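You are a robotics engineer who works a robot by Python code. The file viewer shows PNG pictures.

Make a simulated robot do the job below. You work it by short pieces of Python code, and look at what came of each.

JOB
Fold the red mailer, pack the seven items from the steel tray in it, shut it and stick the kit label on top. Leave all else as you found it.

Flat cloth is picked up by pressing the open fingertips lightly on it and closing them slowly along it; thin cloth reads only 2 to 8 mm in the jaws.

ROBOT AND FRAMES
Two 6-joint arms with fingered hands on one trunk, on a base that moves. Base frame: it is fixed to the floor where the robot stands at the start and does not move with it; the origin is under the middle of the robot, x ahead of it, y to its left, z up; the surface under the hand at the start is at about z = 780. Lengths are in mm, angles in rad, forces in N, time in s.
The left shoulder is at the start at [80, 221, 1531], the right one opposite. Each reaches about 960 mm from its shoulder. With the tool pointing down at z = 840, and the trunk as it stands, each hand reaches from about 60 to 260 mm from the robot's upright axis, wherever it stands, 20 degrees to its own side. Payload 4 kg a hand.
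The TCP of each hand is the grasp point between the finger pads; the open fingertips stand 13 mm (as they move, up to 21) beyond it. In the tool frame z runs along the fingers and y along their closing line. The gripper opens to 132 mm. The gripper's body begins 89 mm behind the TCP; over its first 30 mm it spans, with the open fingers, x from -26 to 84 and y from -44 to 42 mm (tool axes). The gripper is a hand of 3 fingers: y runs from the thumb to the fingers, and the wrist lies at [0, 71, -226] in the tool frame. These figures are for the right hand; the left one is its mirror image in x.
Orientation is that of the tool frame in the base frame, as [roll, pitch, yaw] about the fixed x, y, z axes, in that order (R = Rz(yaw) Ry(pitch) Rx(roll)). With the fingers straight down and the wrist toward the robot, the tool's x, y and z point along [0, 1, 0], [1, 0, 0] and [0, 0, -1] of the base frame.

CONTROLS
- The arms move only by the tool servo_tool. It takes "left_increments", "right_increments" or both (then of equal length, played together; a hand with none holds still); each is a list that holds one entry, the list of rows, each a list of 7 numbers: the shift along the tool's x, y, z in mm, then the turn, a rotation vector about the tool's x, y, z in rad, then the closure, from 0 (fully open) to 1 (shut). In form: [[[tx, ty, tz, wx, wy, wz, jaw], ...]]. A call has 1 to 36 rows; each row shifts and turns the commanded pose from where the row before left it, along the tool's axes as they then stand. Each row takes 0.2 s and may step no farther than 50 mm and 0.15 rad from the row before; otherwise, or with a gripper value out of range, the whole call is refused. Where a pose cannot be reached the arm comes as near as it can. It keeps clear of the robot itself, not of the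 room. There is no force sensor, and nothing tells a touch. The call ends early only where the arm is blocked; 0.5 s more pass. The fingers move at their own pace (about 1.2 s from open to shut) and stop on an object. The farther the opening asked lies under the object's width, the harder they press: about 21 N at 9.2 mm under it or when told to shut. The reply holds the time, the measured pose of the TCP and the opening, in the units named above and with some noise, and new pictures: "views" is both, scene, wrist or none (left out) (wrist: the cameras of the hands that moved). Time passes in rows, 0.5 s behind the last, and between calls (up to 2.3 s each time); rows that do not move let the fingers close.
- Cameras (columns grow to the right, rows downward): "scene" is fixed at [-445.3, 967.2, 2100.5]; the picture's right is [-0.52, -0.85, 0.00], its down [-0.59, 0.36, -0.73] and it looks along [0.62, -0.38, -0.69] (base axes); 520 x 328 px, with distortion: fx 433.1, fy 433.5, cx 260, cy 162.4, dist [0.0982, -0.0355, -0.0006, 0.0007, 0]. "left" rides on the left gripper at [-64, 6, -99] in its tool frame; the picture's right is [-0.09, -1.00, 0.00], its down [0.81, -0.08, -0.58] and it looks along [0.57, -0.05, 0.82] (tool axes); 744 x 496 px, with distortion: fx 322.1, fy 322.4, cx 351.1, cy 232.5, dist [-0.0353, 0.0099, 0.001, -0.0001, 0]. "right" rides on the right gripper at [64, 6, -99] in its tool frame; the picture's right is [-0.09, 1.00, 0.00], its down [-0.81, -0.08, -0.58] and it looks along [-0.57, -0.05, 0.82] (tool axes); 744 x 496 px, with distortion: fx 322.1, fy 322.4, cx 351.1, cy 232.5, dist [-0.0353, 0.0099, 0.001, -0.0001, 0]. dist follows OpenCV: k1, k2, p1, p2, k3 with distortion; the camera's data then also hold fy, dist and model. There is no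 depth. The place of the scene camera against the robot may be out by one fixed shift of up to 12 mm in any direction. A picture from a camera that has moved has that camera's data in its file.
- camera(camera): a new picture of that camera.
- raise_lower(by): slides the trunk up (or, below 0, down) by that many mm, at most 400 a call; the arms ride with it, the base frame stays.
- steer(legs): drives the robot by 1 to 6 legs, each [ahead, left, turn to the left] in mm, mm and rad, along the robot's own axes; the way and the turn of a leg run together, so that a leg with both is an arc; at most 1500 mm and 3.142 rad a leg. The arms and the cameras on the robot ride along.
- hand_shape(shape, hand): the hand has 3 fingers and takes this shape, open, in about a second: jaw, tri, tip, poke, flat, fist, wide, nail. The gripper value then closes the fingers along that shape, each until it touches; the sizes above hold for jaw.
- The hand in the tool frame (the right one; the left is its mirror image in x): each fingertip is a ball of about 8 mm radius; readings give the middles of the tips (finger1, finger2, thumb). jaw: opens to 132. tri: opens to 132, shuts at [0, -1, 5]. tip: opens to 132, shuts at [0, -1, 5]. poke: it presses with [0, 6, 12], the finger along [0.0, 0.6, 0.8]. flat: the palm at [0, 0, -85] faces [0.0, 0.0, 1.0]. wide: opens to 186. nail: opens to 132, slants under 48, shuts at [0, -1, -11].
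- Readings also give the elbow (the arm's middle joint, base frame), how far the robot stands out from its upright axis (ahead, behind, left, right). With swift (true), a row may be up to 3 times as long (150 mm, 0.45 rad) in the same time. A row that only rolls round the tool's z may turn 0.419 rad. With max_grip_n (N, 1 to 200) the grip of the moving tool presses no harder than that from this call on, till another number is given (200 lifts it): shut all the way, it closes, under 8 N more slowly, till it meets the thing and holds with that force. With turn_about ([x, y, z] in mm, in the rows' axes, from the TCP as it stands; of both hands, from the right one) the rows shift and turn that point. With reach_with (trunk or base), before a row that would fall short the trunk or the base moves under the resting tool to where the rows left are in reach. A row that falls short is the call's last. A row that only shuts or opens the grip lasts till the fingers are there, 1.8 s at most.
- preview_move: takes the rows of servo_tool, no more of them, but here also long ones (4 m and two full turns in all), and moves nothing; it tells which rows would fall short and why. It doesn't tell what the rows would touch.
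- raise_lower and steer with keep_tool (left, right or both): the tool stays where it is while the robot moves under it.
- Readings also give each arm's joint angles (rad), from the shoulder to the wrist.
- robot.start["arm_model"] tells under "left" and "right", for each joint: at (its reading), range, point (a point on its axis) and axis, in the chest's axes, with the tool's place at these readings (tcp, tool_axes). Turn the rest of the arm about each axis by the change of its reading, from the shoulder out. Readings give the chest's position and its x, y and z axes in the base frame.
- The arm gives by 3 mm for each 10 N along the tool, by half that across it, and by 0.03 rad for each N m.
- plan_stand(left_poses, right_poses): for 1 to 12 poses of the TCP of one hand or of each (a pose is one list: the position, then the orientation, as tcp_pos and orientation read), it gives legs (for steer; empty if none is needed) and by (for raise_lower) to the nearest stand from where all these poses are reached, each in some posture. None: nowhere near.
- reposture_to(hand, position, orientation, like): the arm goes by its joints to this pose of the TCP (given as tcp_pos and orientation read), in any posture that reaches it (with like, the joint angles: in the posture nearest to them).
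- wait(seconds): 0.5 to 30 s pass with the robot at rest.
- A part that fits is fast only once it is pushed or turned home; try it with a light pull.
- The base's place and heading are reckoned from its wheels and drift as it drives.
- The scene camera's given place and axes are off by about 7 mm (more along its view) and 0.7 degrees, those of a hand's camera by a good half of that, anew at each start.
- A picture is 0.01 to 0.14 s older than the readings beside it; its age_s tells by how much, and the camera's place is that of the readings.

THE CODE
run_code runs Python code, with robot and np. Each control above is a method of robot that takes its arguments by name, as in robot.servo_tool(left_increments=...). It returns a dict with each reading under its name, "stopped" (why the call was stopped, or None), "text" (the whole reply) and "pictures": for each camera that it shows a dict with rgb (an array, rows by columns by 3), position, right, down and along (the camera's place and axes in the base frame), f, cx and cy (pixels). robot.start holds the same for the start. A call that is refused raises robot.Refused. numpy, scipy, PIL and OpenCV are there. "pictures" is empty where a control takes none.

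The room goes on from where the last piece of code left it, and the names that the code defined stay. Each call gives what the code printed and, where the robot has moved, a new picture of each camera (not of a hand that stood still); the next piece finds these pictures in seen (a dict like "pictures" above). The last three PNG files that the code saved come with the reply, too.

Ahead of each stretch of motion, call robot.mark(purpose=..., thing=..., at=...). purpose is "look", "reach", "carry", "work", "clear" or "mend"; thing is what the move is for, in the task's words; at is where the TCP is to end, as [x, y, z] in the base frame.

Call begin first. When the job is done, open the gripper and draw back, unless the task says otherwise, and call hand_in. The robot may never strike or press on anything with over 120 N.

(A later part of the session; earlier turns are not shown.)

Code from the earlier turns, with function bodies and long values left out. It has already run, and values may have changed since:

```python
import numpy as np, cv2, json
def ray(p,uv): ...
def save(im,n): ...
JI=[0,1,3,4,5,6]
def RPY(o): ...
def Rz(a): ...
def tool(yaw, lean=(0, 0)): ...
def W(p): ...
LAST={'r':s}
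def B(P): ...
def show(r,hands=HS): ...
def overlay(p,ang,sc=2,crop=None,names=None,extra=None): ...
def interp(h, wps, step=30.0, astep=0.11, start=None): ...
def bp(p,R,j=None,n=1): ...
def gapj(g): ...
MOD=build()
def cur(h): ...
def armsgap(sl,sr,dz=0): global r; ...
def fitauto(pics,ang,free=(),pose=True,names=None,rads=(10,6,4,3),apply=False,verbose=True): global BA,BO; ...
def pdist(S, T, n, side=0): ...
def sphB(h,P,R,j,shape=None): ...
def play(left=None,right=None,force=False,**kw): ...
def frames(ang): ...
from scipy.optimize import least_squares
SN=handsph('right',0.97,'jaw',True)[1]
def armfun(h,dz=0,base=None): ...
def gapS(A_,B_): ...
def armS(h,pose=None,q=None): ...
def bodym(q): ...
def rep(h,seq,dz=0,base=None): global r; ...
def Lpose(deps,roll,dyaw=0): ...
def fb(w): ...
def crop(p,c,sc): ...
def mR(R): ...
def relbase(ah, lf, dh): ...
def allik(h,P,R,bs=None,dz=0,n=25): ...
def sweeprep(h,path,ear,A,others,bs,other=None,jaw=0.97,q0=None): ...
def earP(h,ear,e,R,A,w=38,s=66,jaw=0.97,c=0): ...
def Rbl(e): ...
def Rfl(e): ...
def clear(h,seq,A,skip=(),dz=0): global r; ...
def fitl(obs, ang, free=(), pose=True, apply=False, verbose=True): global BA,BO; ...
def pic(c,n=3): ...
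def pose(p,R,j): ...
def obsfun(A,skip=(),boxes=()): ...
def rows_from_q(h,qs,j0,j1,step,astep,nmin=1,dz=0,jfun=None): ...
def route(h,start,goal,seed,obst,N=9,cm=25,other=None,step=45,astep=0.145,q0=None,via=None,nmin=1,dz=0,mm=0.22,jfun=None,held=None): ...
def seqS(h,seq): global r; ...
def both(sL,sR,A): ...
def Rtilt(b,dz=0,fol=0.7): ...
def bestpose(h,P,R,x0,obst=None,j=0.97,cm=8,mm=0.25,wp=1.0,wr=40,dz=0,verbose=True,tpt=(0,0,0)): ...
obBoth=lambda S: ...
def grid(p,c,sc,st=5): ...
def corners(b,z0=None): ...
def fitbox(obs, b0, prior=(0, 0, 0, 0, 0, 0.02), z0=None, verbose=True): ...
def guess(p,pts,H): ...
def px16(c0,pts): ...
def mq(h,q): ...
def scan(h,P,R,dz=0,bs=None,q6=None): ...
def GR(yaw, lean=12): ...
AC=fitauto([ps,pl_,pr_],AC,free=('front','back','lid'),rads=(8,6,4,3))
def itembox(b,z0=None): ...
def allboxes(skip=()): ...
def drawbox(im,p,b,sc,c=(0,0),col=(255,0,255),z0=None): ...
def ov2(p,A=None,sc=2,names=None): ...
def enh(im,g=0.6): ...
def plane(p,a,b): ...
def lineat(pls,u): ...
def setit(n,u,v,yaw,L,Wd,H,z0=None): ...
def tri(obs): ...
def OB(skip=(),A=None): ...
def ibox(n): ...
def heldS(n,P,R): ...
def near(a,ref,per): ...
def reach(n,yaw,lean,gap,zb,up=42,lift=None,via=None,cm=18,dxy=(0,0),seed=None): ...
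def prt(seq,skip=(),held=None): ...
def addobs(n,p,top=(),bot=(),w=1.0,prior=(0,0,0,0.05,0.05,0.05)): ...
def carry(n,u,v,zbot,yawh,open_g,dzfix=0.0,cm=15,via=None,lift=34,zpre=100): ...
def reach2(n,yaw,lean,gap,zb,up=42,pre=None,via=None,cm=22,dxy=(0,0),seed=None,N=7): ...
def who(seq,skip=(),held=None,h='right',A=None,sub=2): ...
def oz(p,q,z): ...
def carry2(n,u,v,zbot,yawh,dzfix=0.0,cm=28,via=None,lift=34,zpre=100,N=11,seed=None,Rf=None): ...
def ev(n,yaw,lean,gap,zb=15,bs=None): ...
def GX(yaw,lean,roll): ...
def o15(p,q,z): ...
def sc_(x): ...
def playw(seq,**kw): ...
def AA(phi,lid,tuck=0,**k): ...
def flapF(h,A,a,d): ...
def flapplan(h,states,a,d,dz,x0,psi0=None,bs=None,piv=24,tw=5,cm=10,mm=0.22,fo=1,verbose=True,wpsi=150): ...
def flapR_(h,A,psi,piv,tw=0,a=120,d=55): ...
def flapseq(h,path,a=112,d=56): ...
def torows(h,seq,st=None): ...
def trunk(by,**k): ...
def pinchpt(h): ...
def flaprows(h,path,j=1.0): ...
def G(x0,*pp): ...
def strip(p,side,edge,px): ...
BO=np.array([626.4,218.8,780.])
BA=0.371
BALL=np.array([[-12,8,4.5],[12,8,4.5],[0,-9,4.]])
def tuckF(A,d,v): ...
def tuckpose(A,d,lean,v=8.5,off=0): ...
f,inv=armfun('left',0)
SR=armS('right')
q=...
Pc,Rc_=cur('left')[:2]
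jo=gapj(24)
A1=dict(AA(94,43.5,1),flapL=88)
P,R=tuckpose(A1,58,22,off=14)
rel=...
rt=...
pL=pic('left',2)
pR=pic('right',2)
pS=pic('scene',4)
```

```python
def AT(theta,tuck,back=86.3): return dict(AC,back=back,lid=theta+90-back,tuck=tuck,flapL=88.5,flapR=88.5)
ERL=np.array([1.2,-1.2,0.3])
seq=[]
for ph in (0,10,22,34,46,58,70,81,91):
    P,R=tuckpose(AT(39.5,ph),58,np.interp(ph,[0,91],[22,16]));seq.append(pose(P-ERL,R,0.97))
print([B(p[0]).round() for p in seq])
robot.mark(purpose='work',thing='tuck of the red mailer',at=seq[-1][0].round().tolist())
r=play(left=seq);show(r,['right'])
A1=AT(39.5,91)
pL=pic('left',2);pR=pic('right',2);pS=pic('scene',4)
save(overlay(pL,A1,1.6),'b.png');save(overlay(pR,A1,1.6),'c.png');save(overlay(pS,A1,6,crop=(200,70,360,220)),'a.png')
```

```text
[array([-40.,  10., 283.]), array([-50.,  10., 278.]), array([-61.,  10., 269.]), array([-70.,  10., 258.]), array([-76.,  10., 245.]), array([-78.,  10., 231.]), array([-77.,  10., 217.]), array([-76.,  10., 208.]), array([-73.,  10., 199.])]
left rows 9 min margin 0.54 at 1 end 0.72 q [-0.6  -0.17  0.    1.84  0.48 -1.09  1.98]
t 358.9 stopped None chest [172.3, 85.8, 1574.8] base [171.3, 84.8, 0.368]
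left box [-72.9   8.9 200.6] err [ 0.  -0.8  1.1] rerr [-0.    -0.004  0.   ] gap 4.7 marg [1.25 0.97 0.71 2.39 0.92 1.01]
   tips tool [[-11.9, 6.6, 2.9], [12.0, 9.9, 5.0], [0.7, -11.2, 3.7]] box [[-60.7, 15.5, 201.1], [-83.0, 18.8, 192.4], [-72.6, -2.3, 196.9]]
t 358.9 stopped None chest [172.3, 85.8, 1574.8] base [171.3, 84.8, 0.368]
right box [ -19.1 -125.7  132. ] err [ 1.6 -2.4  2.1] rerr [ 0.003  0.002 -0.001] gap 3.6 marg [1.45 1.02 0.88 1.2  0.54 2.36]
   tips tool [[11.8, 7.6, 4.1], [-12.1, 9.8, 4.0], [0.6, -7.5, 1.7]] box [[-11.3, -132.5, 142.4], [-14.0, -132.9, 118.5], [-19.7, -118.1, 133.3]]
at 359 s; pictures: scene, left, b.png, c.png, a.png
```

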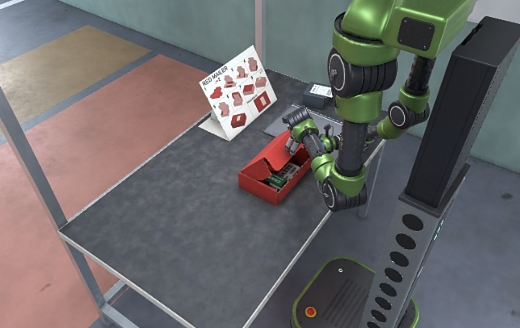

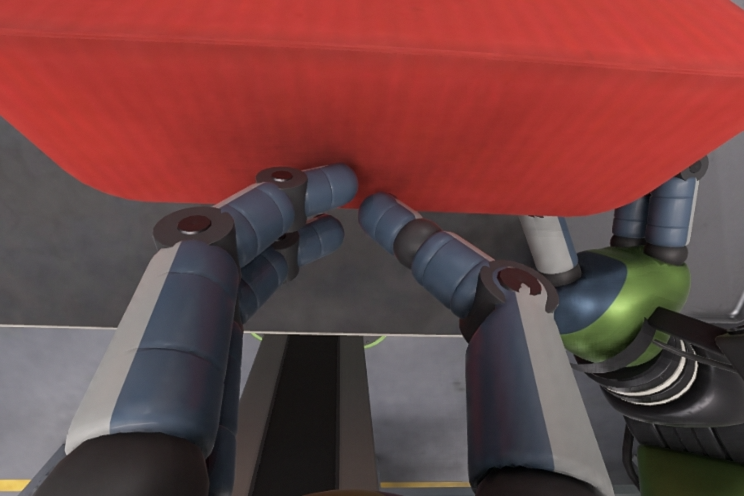

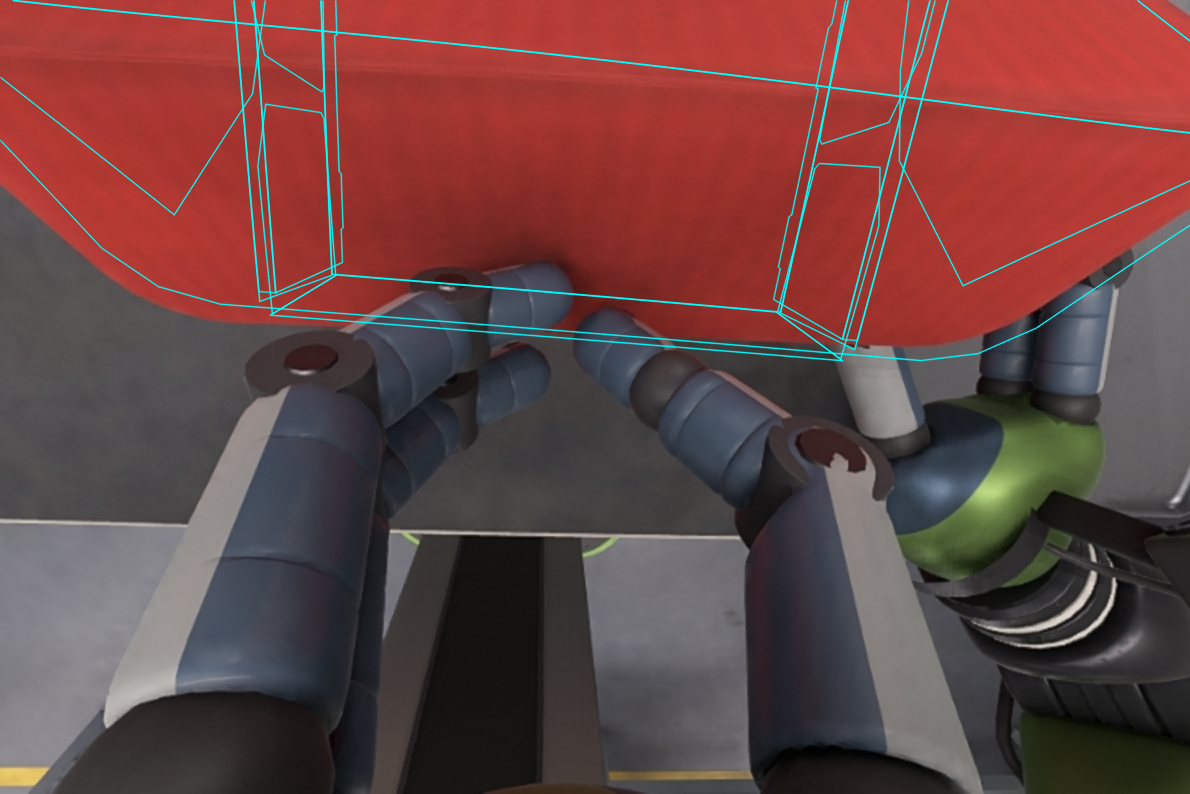

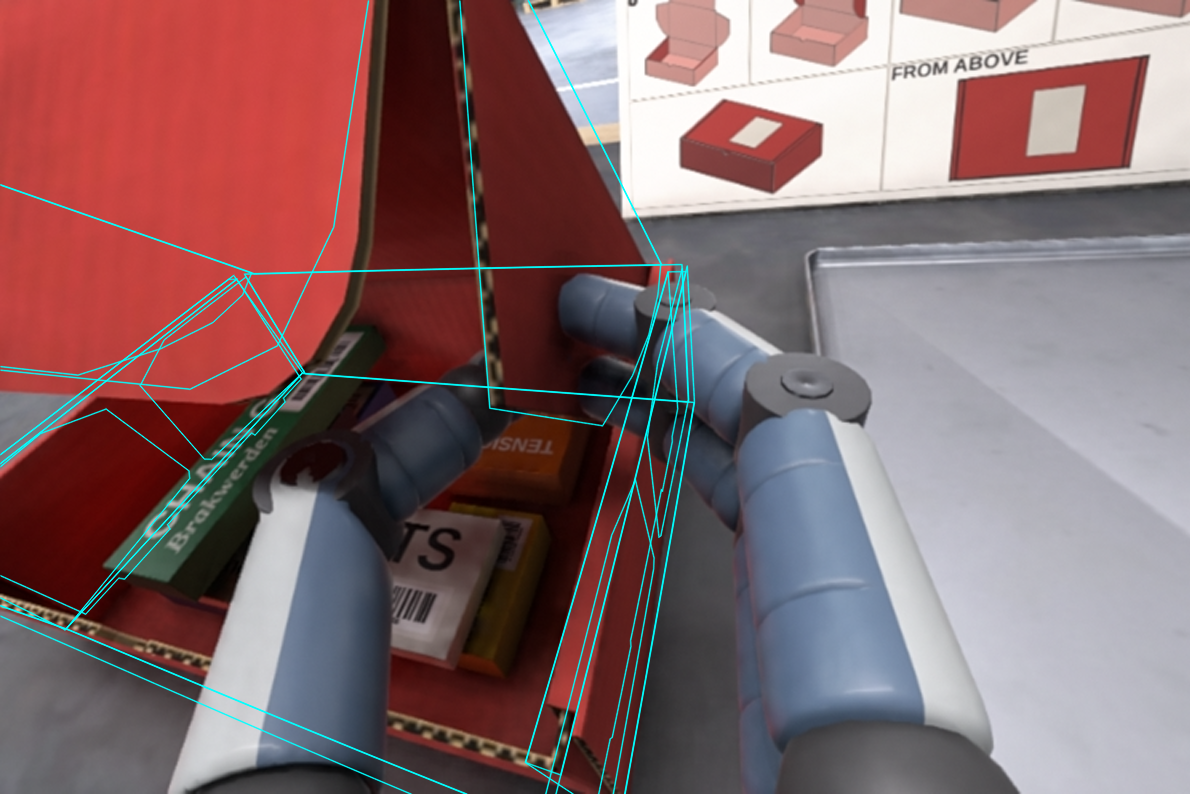

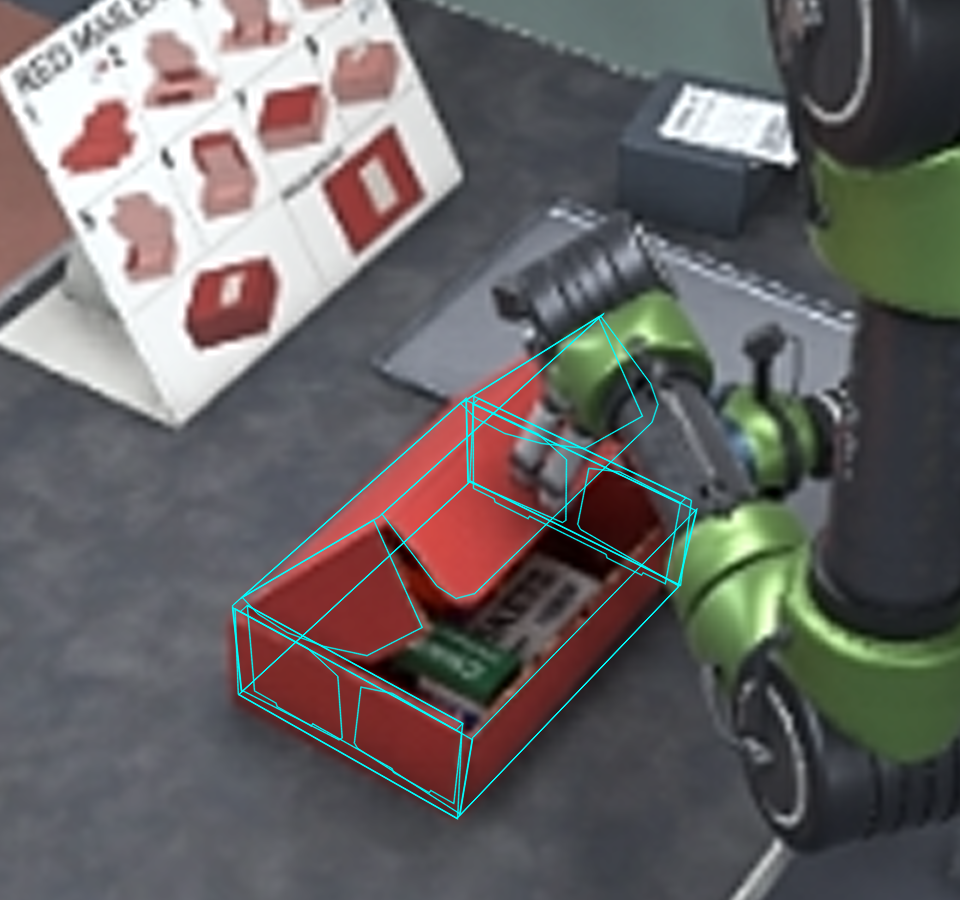

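```python
def G16(*pp): return [((X+0.5)/1.6-0.5,(Y+0.5)/1.6-0.5) for X,Y in pp]
obs=[(pL,'lid',(354.5,100),(354.5,-100),-1,G16((0,55),(600,75),(1190,121))),(pL,'tuck',(431.5,100),(431.5,-100),-1,G16((220,323),(340,325),(700,338),(900,346))),
 (pL,'tuck',(360,124),(410,124),-1,G16((2,187),(100,270))),(pL,'tuck',(360,-124),(410,-124),-1,G16((1188,205),(1060,293))),
 (pR,'front',(-174.5,100),(-174.5,-100),0,G16((0,600),(90,632),(200,665),(390,717),(545,765))),strip(pR,'R','i',G16((612,428),(549,705))),strip(pR,'R','o',G16((642,440),(578,712))),strip(pR,'L','o',G16((83,399),(0,468))),
 (pR,'lid',(180,-128.5),(350,-128.5),-1,G16((522,0),(648,262))),(pR,'flapR',(321.5,-202.5),(348.5,-127.5),0,G16((455,0),(497,405))),(pR,'tuck',(360,-124),(410,-124),0,G16((380,0),(366,240))),(pR,'tuck',(431.5,100),(431.5,-100),0,G16((0,394),(230,402))),
 (pR,'stripR',(89,-223),(89,-230),-1,G16((652,266),(680,265))),(pR,'stripR',(-89,-223),(-89,-230),-1,G16((551,707),(576,712)))]
BOs,BAs=BO.copy(),BA
A2=fitl(obs,A1,free=('flapR','lid','back','front','tuck'),apply=True)
print('shift',(Rz(-BAs)@(BO-BOs)).round(1),np.degrees(BA-BAs).round(2),'theta',A2['lid']+A2['back']-90)
save(overlay(pL,A2,1.6),'b.png');save(overlay(pR,A2,1.6),'c.png');save(overlay(pS,A2,6,crop=(200,70,360,220)),'a.png')
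show(LAST['r'])
```

```text
BO [628.9 223.4 780. ] BA 0.4171 {'flapR': np.float64(88.6), 'lid': np.float64(40.3), 'back': np.float64(90.2), 'front': np.float64(86.2), 'tuck': np.float64(93.1)} res [-0.5 -4.2 -1.1  0.3 -0.7 -0.4 -0.2  3.   2.1  0.7 -0.4 -0.3  1.2  1.  -1.2 -0.1  1.9  5.5  2.8 -2.3  4.9  5.6  0.6 -1.1 -0.7  0.1  1.6 -0.5  4.5  3.4 -4.9 -5.   0.1  0.6]
shift [4.  3.4 0. ] 2.64 theta 40.505990709169964
t 358.9 stopped None chest [172.3, 85.8, 1574.8] base [171.3, 84.8, 0.368]
left box [-76.6   9.1 200.6] err [-0.  -0.8  1.1] rerr [-0.    -0.004  0.   ] gap 4.7 marg [1.25 0.97 0.71 2.39 0.92 1.01]
   tips tool [[-11.9, 6.6, 2.9], [12.0, 9.9, 5.0], [0.7, -11.2, 3.7]] box [[-64.0, 15.1, 201.1], [-86.2, 19.5, 192.4], [-76.7, -2.1, 196.9]]
right box [ -29.  -127.9  132. ] err [ 1.5 -2.4  2.1] rerr [ 0.003  0.002 -0.001] gap 3.6 marg [1.45 1.02 0.88 1.2  0.54 2.36]
   tips tool [[11.8, 7.6, 4.1], [-12.1, 9.8, 4.0], [0.6, -7.5, 1.7]] box [[-21.5, -135.0, 142.4], [-24.3, -135.3, 118.5], [-29.2, -120.3, 133.3]]
at 359 s; pictures: b.png, c.png, a.png
```

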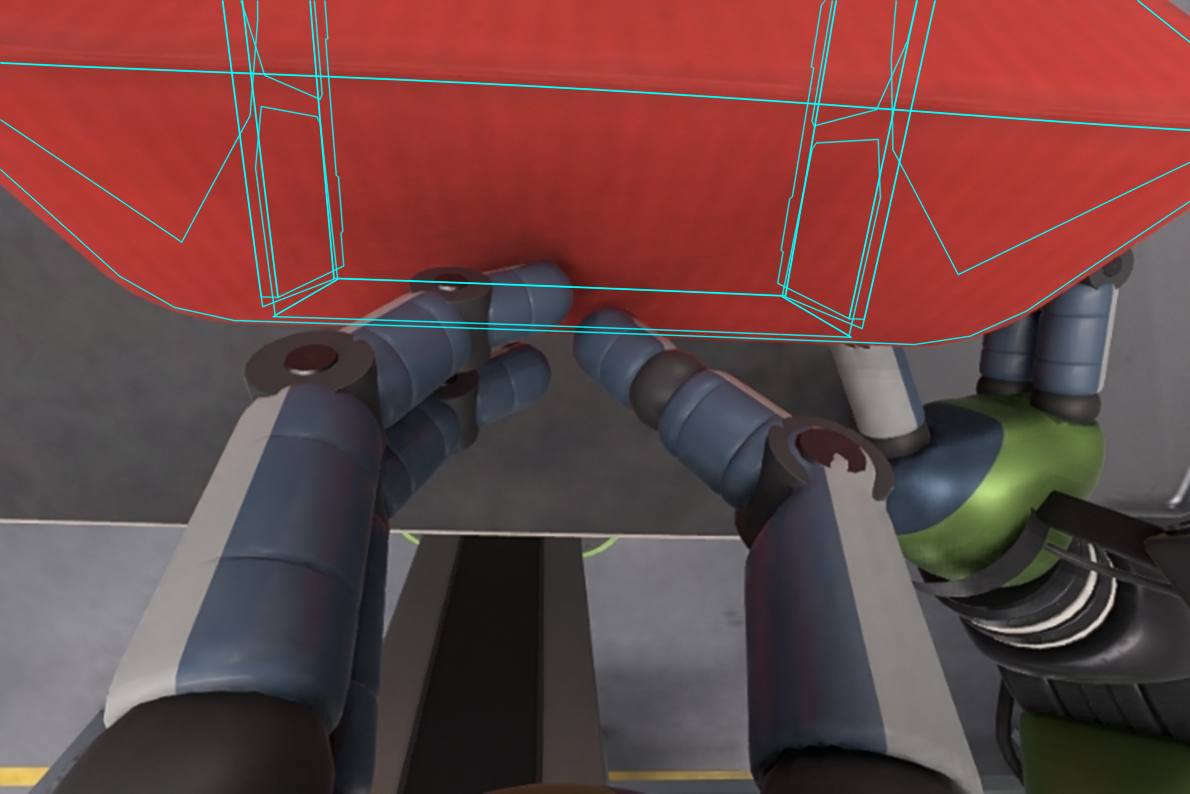

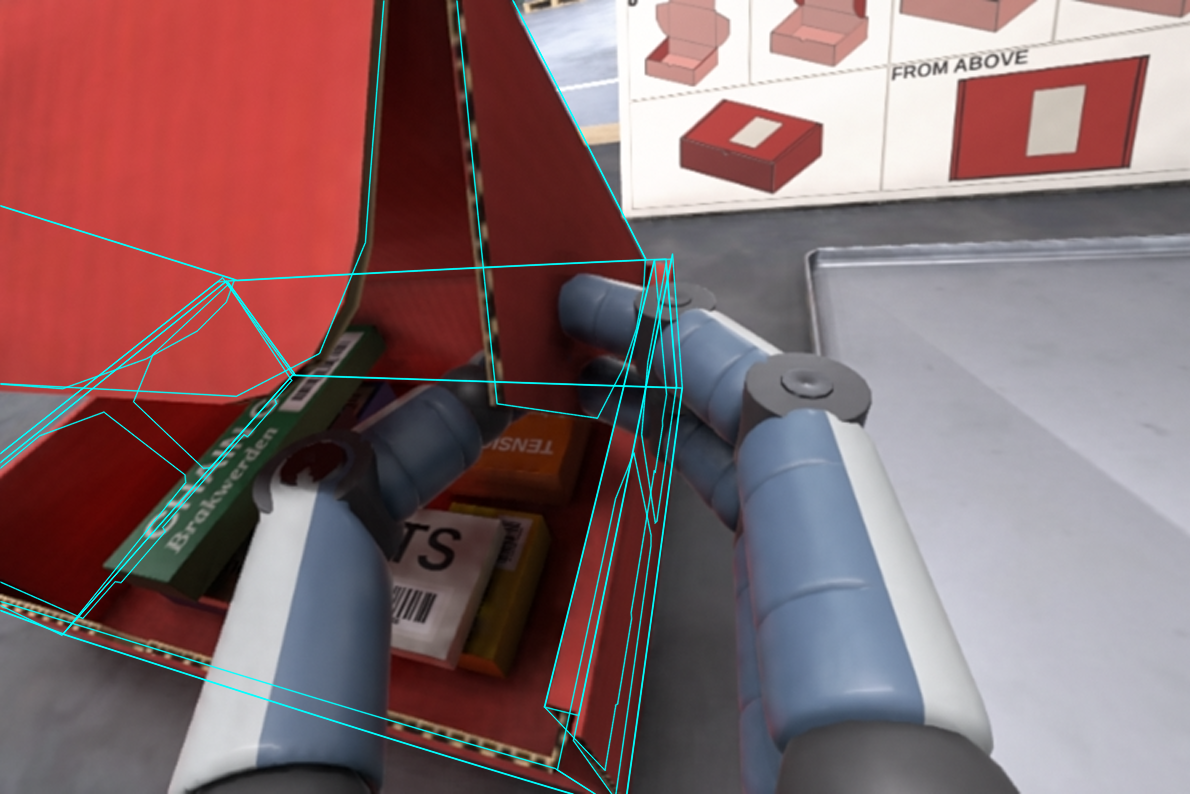

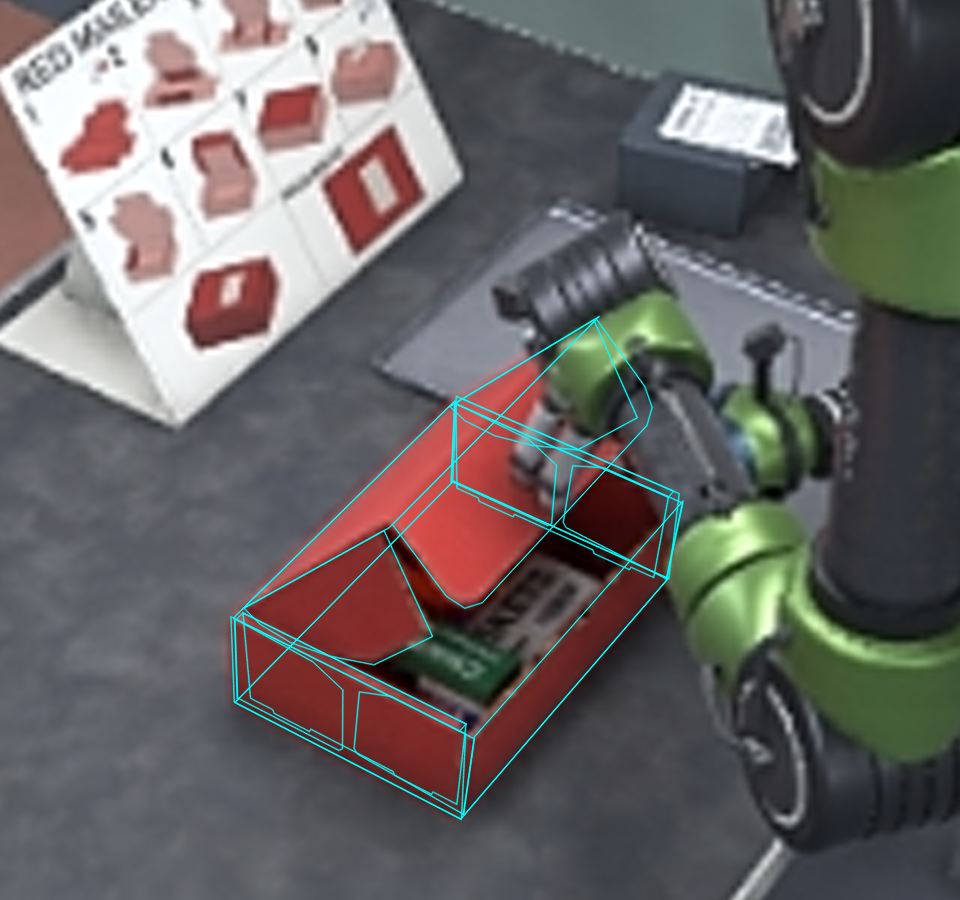

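```python
A1=dict(A2,flapL=88.5,flapR=88.5,back=89.5,lid=41)
def ballsB(h):
    r=LAST['r'];P=np.array(r[h+'_tcp_pos']);R=RPY(r[h+'_orientation']);return np.array([B(P+R@np.array(t)) for t in r[h+'_fingertips']])
p0,ed,n=tuckF(A1,0,0);print('L balls depth/normal',[(((b-p0)@ed).round(1),((b-p0)@n).round(1)) for b in ballsB('left')])
def lidF(A,a,v):
    R,t=frames(A)['lid'];return R@np.array([174.5+a,v,0])+t,R[:,0],-R[:,2]
def lidpose(A,a,v,lean,off=0):
    R=tool(-90,(lean,0));p,ea,n=lidF(A,a,v);bb=BALL@R.T;rad=8+2*max(0,-(R[:,2]@n))**2
    return p+n*(1+off+rad-(bb@n).min())-ea*(4.5*R[:,2]@ea),R
Pc,Rc_=cur('right')[:2];jo=gapj(22);SL=armS('left')
rel=interp('right',[bp(Pc+[1,-3,0],Rc_,jo),bp(Pc+[1,-4,0],Rc_,jo),bp(Pc+[-15,-6,-1],Rc_,jo),bp(Pc+[-54,-20,-2],Rc_,jo)],step=45)
P,R=lidpose(A1,118,-68,0,off=10)
rt=route('right',rel[-1],pose(P,R,0.97),[-0.1,0,0,1.6,0.65,-1.3,1.6],OB(A=A1),N=11,cm=24,via=[(-80,-195,160),(-10,-170,215)],other=lambda x:SL,mm=0.2,jfun=lambda f:jo+(0.97-jo)*min(1,f*2))
who(rel+rt,A=A1);S_=seqS('right',rel+rt);print([int(gapS(S_(x),SL).min()) for x in np.linspace(0,1,12)])
```

```text
L balls depth/normal [(np.float64(42.2), np.float64(15.0)), (np.float64(64.2), np.float64(24.0)), (np.float64(54.3), np.float64(20.7))]
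right 16 rows; margin 0.20 (row 9, joint 4) body 0.22 (row 3) low 88
(-30,-128,130|4 flapR-f200) (-30,-129,130|5 flapR-f200) (-46,-131,129|6 flapR-f200) (-85,-145,128|7 flapR-th00) (-80,-164,122|18 flapR-th00) (-65,-178,127|21 flapR-th00) (-47,-183,139|22 flapR-th10) (-28,-185,152|26 flapR-th10) (-9,-184,165|28 flapR-th11) (8,-181,179|25 lid-th20) (24,-173,190|22 lid-th20) (36,-156,197|22 flapR-th10) (45,-135,202|22 lid-f200) (51,-112,205|21 flapR-f200) (49,-90,204|22 lid-f200) (39,-68,196|9 lid-f200)
[89, 90, 113, 126, 128, 125, 125, 127, 121, 116, 79, 57]
at 359 s; pictures: none, as the robot has not moved
```

```python
def fit2(obs,ang,free,extra=None,pose=True,apply=False,w=None):
    global BO,BA
    x0=np.r_[BO[0],BO[1],BA*100,[ang.get(n,0) for n in free]]
    def un(x):
        A=dict(ang);A.update(dict(zip(free,x[3:])));return np.array([x[0],x[1],BO[2]]),x[2]/100,A
    def res(x):
        o,a,A=un(x);T=frames(A);out=[]
        for p,n,a1,a2,off,pxs in obs:
            R,t=T[n];P1=o+Rz(a)@(R@np.r_[a1,off]+t);P2=o+Rz(a)@(R@np.r_[a2,off]+t);c=np.array(p['position']);nr=np.cross(P1-c,P2-c);nr/=np.linalg.norm(nr)
            for px in pxs:
                d=np.ravel(ray(p,np.array(px,float)));out.append(d@nr/np.linalg.norm(d)*p['f'])
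        for n,Pw,dist in (extra or []):
            R,t=T[n];out.append((-((Rz(-a)@(Pw-o)-t)@R)[2]-dist)*6)
        return np.r_[out,(x-x0)*np.r_[np.ones(3)*(0.02 if pose else 50),np.ones(len(free))*0.05]]
    so=least_squares(res,x0,loss='soft_l1',f_scale=2.);o,a,A=un(so.x)
    print('BO',o.round(1),'BA %.4f'%a,{n:round(float(A[n]),1) for n in free},'theta %.1f'%(A['lid']+A['back']-90),'res',res(so.x)[:-len(x0)].round(0))
    if apply: BO,BA=o,a
    return A
ex=[('tuck',W(ballsB('left')[0]),9.3)]
A3=fit2(obs,A1,('flapR','lid','back','front','tuck'),ex)
A3=fit2(obs,A1,('flapR','lid','back','front','tuck','dz','pitch'),ex)
obsL=[o for o in obs if o[0] is pL]
A3=fit2(obsL,A1,('lid','back','tuck'),ex,pose=False)
save(crop(pL,(250,120,470,280),6),'b.png')
```

```text
BO [628.8 223.  780. ] BA 0.4184 {'flapR': 88.3, 'lid': 38.6, 'back': 91.3, 'front': 86.3, 'tuck': 94.1} theta 39.9 res [-1. -5. -1. -1. -2. -1. -1.  2.  1.  3.  1. -1.  1.  1. -1.  0.  1.  4.  2. -4.  5.  5. -1. -1. -1.  0.  0. -1.  6.  6. -5. -5.  0.  1. 24.]
BO [630.5 224.1 780. ] BA 0.4181 {'flapR': 87.2, 'lid': 32.2, 'back': 95.3, 'front': 85.9, 'tuck': 95.4, 'dz': -4.1, 'pitch': -0.5} theta 37.5 res [-1. -4. -1. -1. -2. -1. -1.  2.  1.  1.  0. -0.  1.  1. -1.  0. -1.  1.  1. -6.  1.  1.  2.  3. -0.  0.  1. -2.  5.  5. -1. -1.  0.  1. 27.]
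BO [628.9 223.4 780. ] BA 0.4171 {'lid': 32.4, 'back': 95.2, 'tuck': 97.3} theta 37.6 res [ 2. -1.  1.  0. -1. -0. -0. -3. -2.  6.  4. 12.]
at 359 s; pictures: b.png
```

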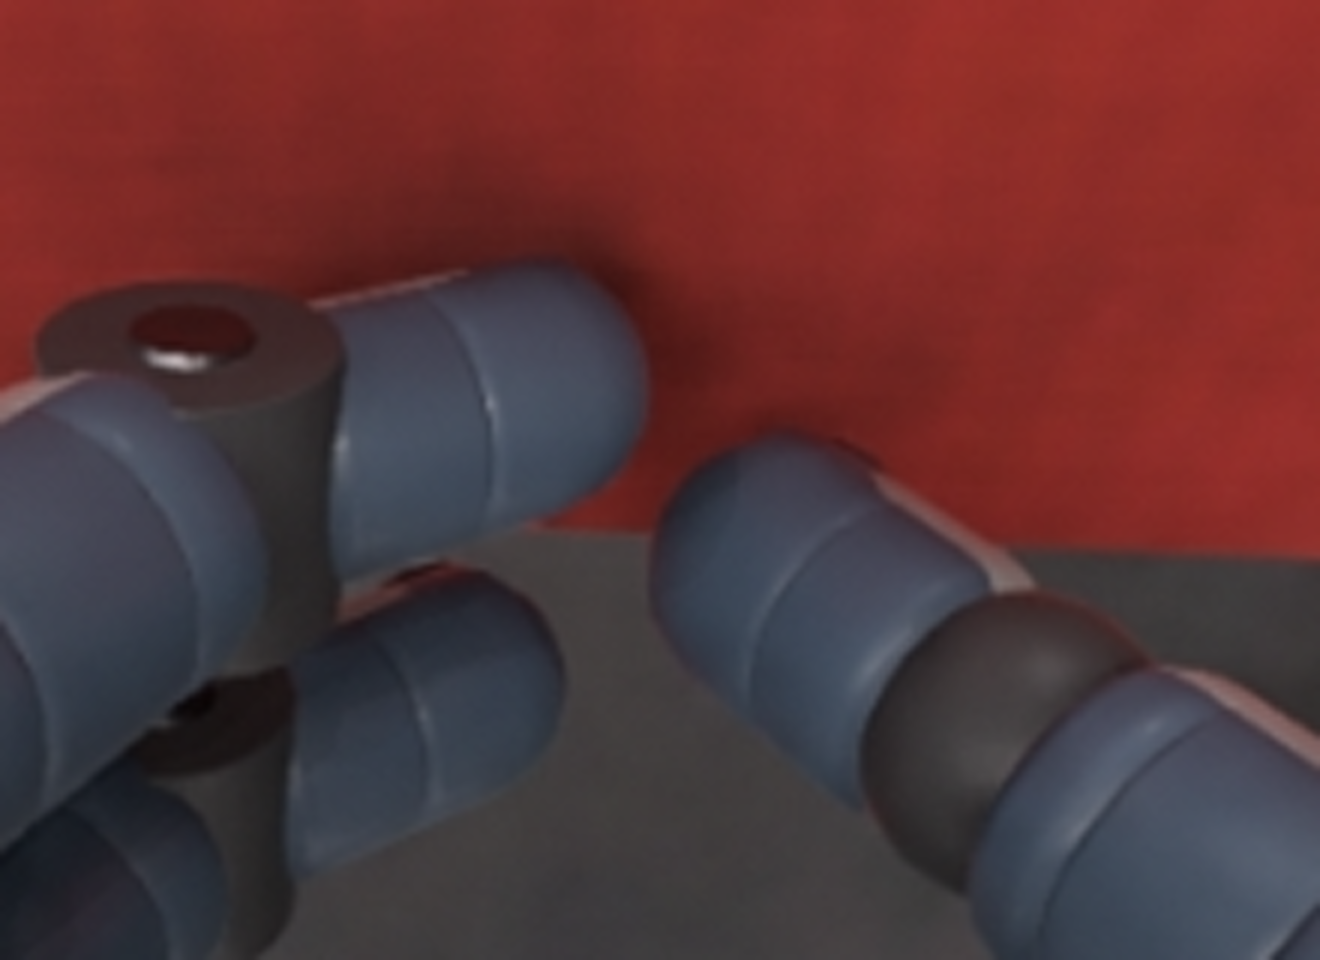

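```python
robot.mark(purpose='reach',thing='lid of the red mailer',at=W(P).round().tolist())
r=play(right=rel+rt);show(r,['left'])
pL=pic('left',2);pR=pic('right',2);pS=pic('scene',4)
save(overlay(pL,A1,1.6),'b.png');save(overlay(pR,A1,1.6),'c.png');save(overlay(pS,A1,6,crop=(200,70,360,220)),'a.png')
```

```text
right rows 16 min margin 0.20 at 9 end 0.42 q [-0.11  0.18  0.    1.46  0.7  -1.59  1.66]
t 363.0 stopped None chest [170.7, 86.5, 1574.6] base [171.3, 84.9, 0.368]
right box [ 38.8 -68.5 197.5] err [-0.3 -0.5  2. ] rerr [-0.002  0.003 -0.005] gap 4.5 marg [1.76 1.32 1.08 2.17 0.41 1.33]
   tips tool [[12.7, 10.5, 4.6], [-12.1, 9.9, 5.0], [0.3, -11.3, 3.6]] box [[51.4, -79.0, 192.9], [26.6, -78.3, 192.5], [39.1, -57.2, 193.9]]
t 363.0 stopped None chest [170.7, 86.5, 1574.6] base [171.3, 84.9, 0.368]
left box [-76.1  11.  200.4] err [0.5 1.1 0.9] rerr [-0.002 -0.     0.001] gap 5.5 marg [1.25 0.97 0.71 2.39 0.92 1.01]
   tips tool [[-11.8, 11.4, 4.4], [12.0, 9.9, 5.0], [0.7, -11.2, 3.7]] box [[-63.0, 21.8, 199.4], [-85.8, 21.3, 192.3], [-76.2, -0.2, 196.7]]
at 363 s; pictures: scene, right, b.png, c.png, a.png
```

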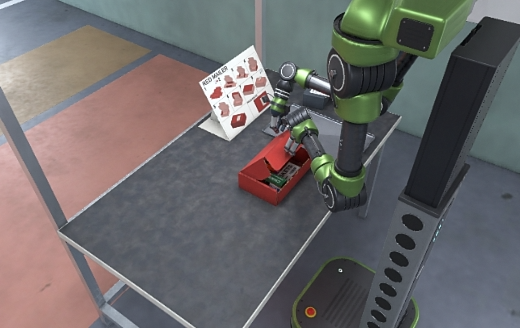

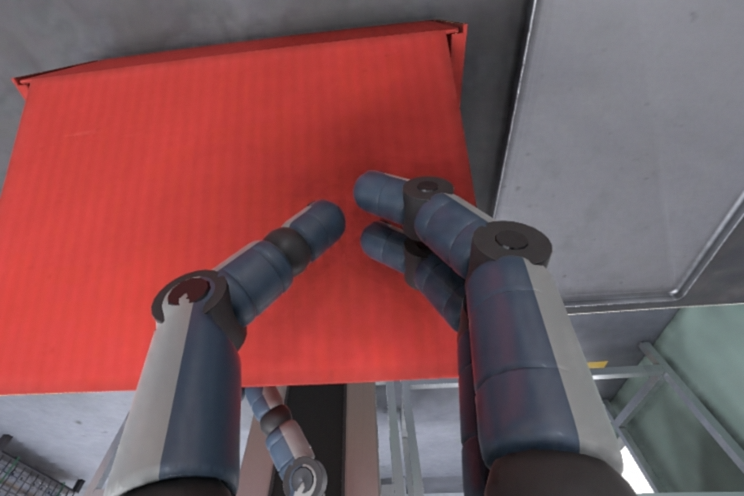

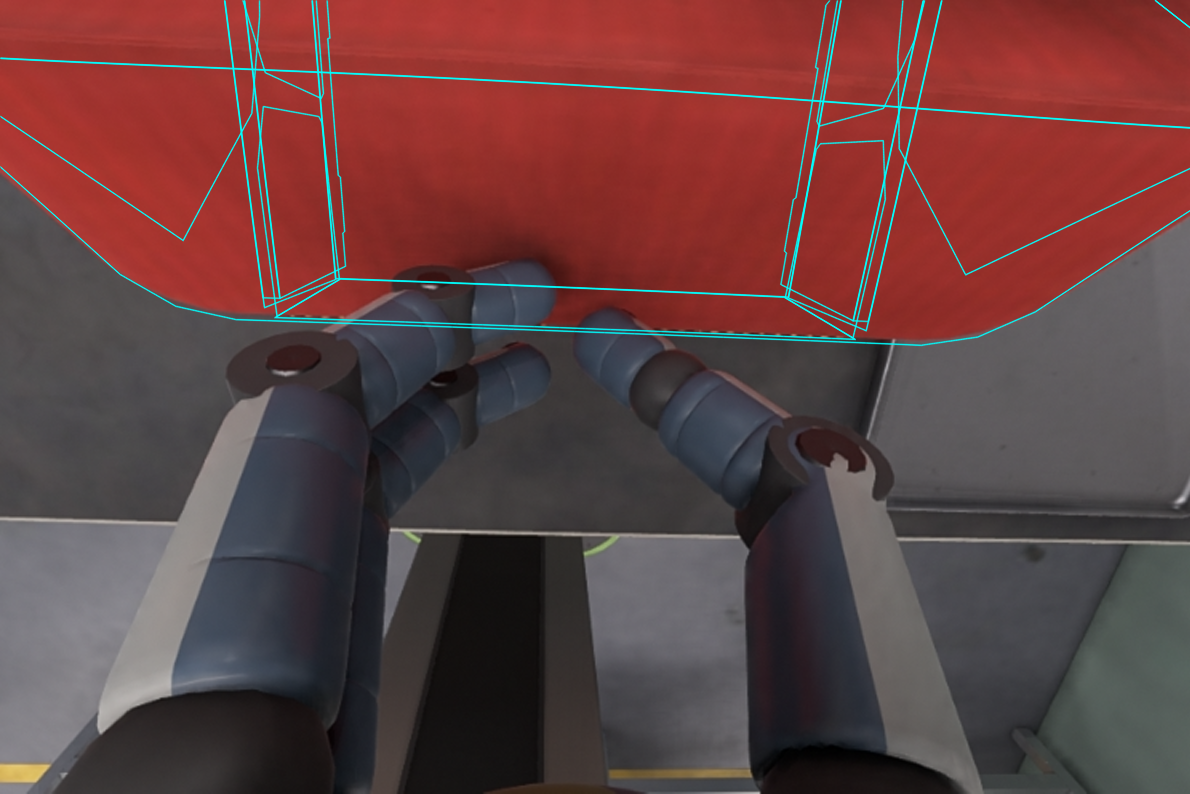

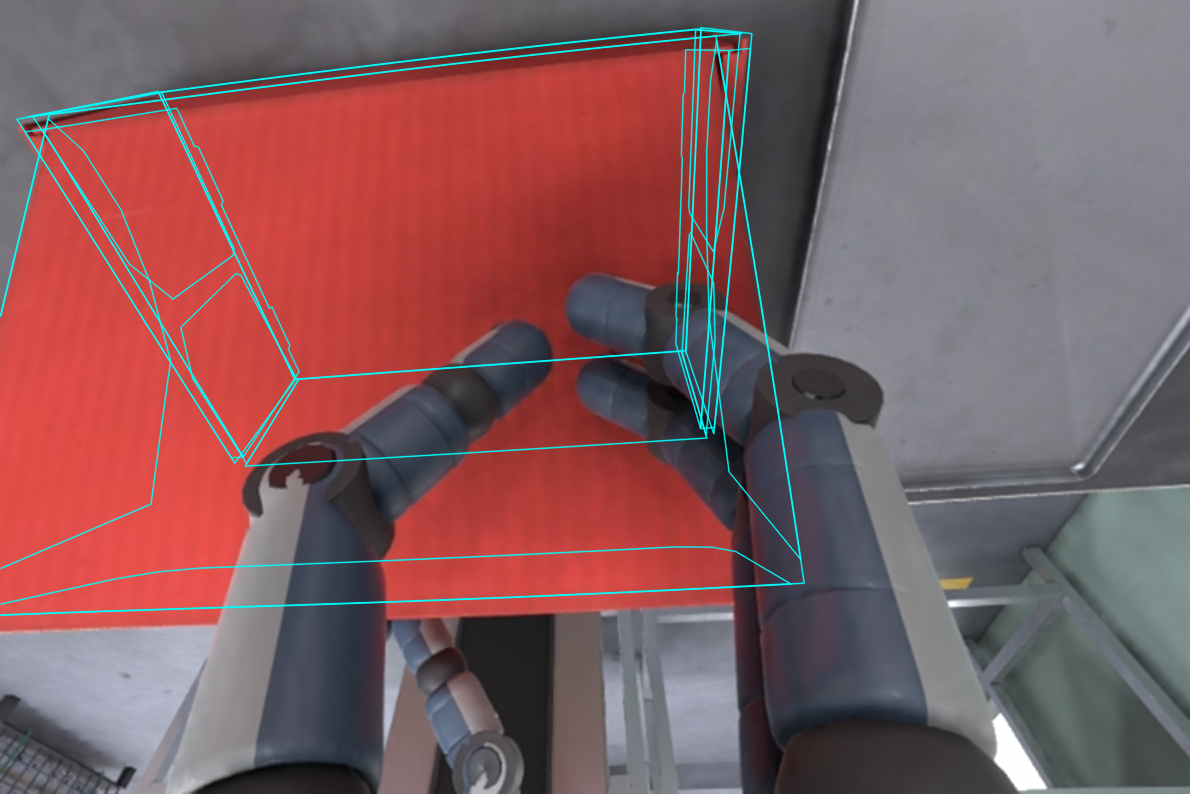

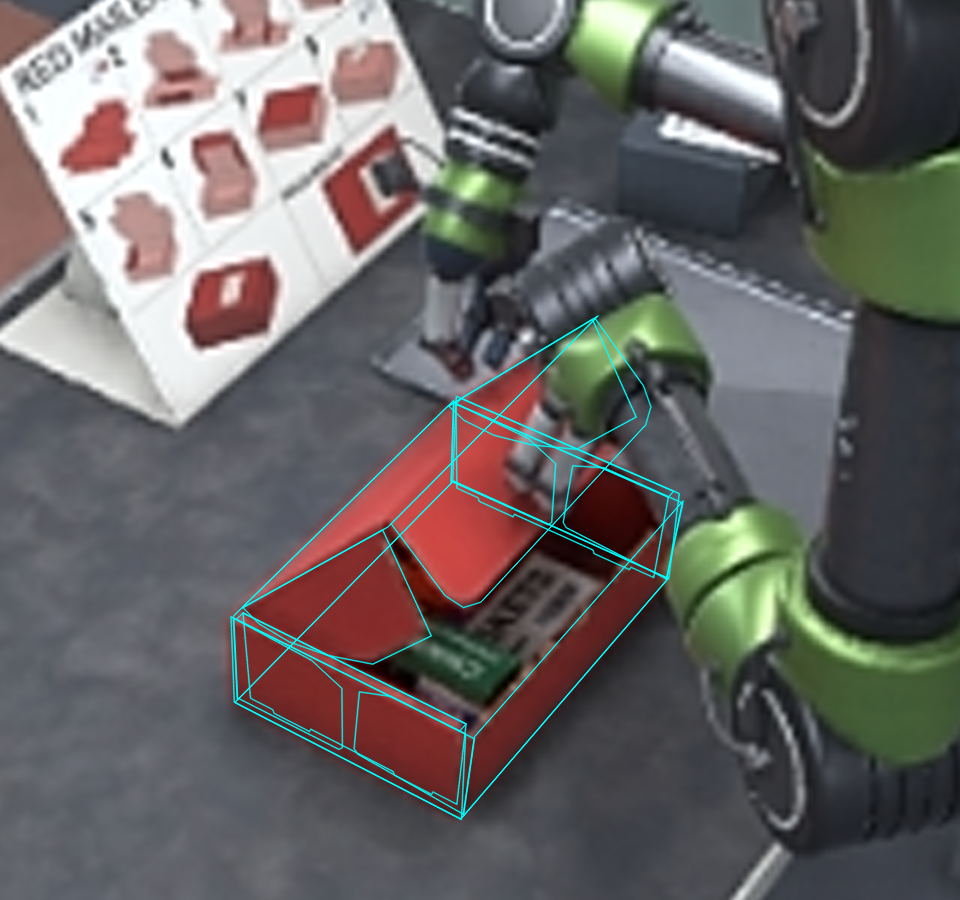

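```python
def mkobs():
    return [(pL,'lid',(354.5,100),(354.5,-100),-1,G16((0,40),(600,64),(1190,110))),(pL,'tuck',(431.5,100),(431.5,-100),-1,G16((215,313),(270,315),(880,338),(920,339))),
 (pL,'tuck',(360,124),(410,124),-1,G16((2,170),(100,257))),(pL,'tuck',(360,-124),(410,-124),-1,G16((1188,213),(1060,295))),
 (pL,'front',(-174.5,100),(-174.5,-100),0,G16((300,317),(700,332),(830,336))),
 (pR,'lid',(174.5,100),(174.5,-100),-1,G16((120,120),(400,83),(690,51))),(pR,'base',(94,100),(94,-100),-1,G16((180,92),(400,63),(680,34))),(pR,'lid',(355.5,100),(355.5,-100),-1,G16((2,631),(215,624),(400,618),(730,603))),
 (pR,'lid',(180,-128.5),(350,-128.5),-1,G16((722,70),(765,340))),(pR,'lid',(180,128.5),(350,128.5),-1,G16((42,150),(2,315))),
 (pR,'outR',(93.5,-140),(93.5,-223),-1,G16((748,38),)),(pR,'stripR',(-89,-222),(89,-222),-1,G16((748,42),(738,160)))]
obs=mkobs();ex=[('tuck',W(ballsB('left')[0]),9.6)]
A3=fit2(obs,A1,('lid','back','front','tuck'),ex)
MOD0=dict(MOD)
def setlid(Lx):
    MOD['lid']=('back',(174.5,0),(0,-1,0),[(174.5,-127.5),(174.5,127.5),(354.5+Lx,127.5),(354.5+Lx,-127.5)])
    MOD['tuck']=('lid',(354.5+Lx,0),(0,-1,0),[(x+Lx,y) for x,y in MOD0['tuck'][3]])
for Lx in (2,4,6):
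    setlid(Lx);o2=[(p,n,(a[0]+(Lx if a[0]>350 else 0),a[1]),(b[0]+(Lx if b[0]>350 else 0),b[1]),off,px) for p,n,a,b,off,px in obs];print(Lx,end=' ');fit2(o2,A1,('lid','back','front','tuck'),ex)
setlid(0)
```

```text
BO [626.6 223.7 780. ] BA 0.4192 {'lid': 36.9, 'back': 91.3, 'front': 87.9, 'tuck': 97.5} theta 38.2 res [ 0. -1.  1. -1. -1.  0. -0. -6. -4.  3.  1. -0.  0. -0.  1.  1.  1. -0. -0.  1. -0. -0. -1. -1. -2.  2. -0. -3. -0. -1. -1. 15.]
2 BO [626.6 223.7 780. ] BA 0.4190 {'lid': 38.4, 'back': 90.1, 'front': 87.9, 'tuck': 97.7} theta 38.5 res [ 0. -1.  1. -1. -0.  0. -0. -7. -4.  4.  2. -0.  0. -0.  3.  3.  3.  0. -0.  1. -2. -2. -3. -3. -1.  2. -1. -4. -0. -1. -1. 12.]
4 BO [626.4 223.8 780. ] BA 0.4191 {'lid': 40.7, 'back': 88.3, 'front': 88.0, 'tuck': 97.4} theta 39.0 res [ 0. -2.  1. -1. -0.  0. -0. -7. -5.  4.  2. -0.  0. -0.  6.  7.  7. -0. -0.  1. -2. -3. -4. -4. -1.  2. -3. -5. -0. -1. -1. 10.]
6 BO [626.3 224.  780. ] BA 0.4192 {'lid': 43.7, 'back': 86.1, 'front': 88.0, 'tuck': 96.6} theta 39.8 res [ 0. -2.  0. -1. -0.  0. -0. -8. -5.  4.  2. -0.  0. -0.  9. 11. 11. -0. -0.  1. -2. -3. -4. -4.  0.  2. -5. -6. -1. -0. -0. 11.]
at 363 s; pictures: none, as the robot has not moved
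```

```python
A1=fit2(obs,A1,('lid','back','front','tuck'),ex,apply=True)
p0,ed,n=tuckF(A1,0,0);b=ballsB('left')[0];d0,n0=(b-p0)@ed,(b-p0)@n;print(d0,n0,b)
F1=np.array([-11.8,10.5,4.4])
def AT(theta,tuck,back=90.5): return dict(AC,back=back,front=87.5,lid=theta+90-back,tuck=tuck,flapL=88.5,flapR=88.5)
def Lpose(A,d,nn,lean,v=19.5):
    R=tool(90,(lean,0));p,ed,n=tuckF(A,d,v);return p+n*nn-R@F1,R
ERL=np.array([0.5,0.5,0.8]);ERR=np.array([-0.3,-0.5,2.0])
def closeseq(ths,phs,ds,nns,leans,back):
    sl,sr=[],[]
    for th,ph,d,nn,le in zip(ths,phs,ds,nns,leans):
        A=AT(th,ph,back);P,R=Lpose(A,d,nn,le);sl.append(pose(P-ERL,R,0.97));P,R=lidpose(A,118,-68,0,off=1);sr.append(pose(P-ERR,R,0.97))
        print(th,ph,'tip',tuckF(A,78,0)[0].round(),'L',B(sl[-1][0]).round(),'R',B(sr[-1][0]).round())
    return sl,sr
ths=np.array([39,43,48,53,57.5,61]);f_=(ths-38.2)/(61-38.2)
sl,sr=closeseq(ths,97.5+5.5*f_,d0+0*f_,n0+(10-n0)*f_,16-6*f_,90.5)
print(cur('left')[0].round(),cur('right')[0].round());rep('left',sl);rep('right',sr);print(armsgap(sl,sr).round())
```

```text
BO [626.6 223.7 780. ] BA 0.4192 {'lid': 36.9, 'back': 91.3, 'front': 87.9, 'tuck': 97.5} theta 38.2 res [ 0. -1.  1. -1. -1.  0. -0. -6. -4.  3.  1. -0.  0. -0.  1.  1.  1. -0. -0.  1. -0. -0. -1. -1. -2.  2. -0. -3. -0. -1. -1. 15.]
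46.06480424100784 12.051777838325409 [-60.985  20.743 199.402]
39.0 97.69298245614036 tip [-74.   0. 166.] L [-74.   9. 197.] R [ 34. -68. 189.]
43.0 98.65789473684211 tip [-79.   0. 153.] L [-81.   9. 186.] R [ 27. -67. 185.]
48.0 99.8640350877193 tip [-83.   0. 137.] L [-88.   8. 171.] R [ 18. -68. 178.]
53.0 101.0701754385965 tip [-86.   0. 121.] L [-94.   8. 155.] R [  9. -68. 171.]
57.5 102.15570175438596 tip [-87.   0. 106.] L [-98.   9. 141.] R [  3. -68. 163.]
61.0 103.0 tip [-87.   0.  95.] L [-100.    8.  130.] R [ -2. -68. 157.]
[-75.   9. 199.] [ 41. -69. 196.]
left 6 rows; margin 0.73 (row 0, joint 2) body 0.92 (row 2) low 113
right 6 rows; margin 0.43 (row 0, joint 4) body 1.17 (row 5) low 143
[51. 49. 46. 42. 40. 38.]
at 363 s; pictures: none, as the robot has not moved
```

```python
robot.mark(purpose='work',thing='lid and tuck of the red mailer',at=sl[-1][0].round().tolist())
r=play(left=sl,right=sr)
A1=AT(61,103)
pL=pic('left',2);pR=pic('right',2);pS=pic('scene',4)
save(overlay(pL,A1,1.6),'b.png');save(overlay(pR,A1,1.6),'c.png');save(overlay(pS,A1,6,crop=(200,70,360,220)),'a.png')
```

```text
left rows 6 min margin 0.73 at 0 end 0.92 q [-0.63 -0.16  0.    1.64  0.53 -0.97  1.99]
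right rows 6 min margin 0.43 at 0 end 0.48 q [-0.11  0.07  0.    1.49  0.7  -1.52  1.61]
t 364.8 stopped None chest [171.6, 86.9, 1574.6] base [171.3, 84.8, 0.368]
left box [-101.7    7.6  130. ] err [-1.4 -0.9  0.3] rerr [-0.003  0.003  0.005] gap 4.3 marg [1.23 0.98 0.91 2.34 1.04 0.99]
   tips tool [[-12.4, 9.3, 5.8], [12.0, 9.9, 5.0], [0.7, -11.2, 3.7]] box [[-88.6, 17.0, 126.4], [-112.7, 17.4, 123.0], [-101.7, -3.6, 126.3]]
right box [ -0.9 -68.9 159. ] err [ 1.3 -1.4  1.6] rerr [ 0.001  0.002 -0.004] gap 4.5 marg [1.75 1.21 1.06 2.16 0.48 1.38]
   tips tool [[12.7, 10.5, 4.6], [-12.1, 9.9, 5.0], [0.3, -11.3, 3.6]] box [[11.7, -79.4, 154.4], [-13.1, -78.7, 154.0], [-0.6, -57.6, 155.4]]
at 365 s; pictures: scene, right, left, b.png, c.png, a.png
```

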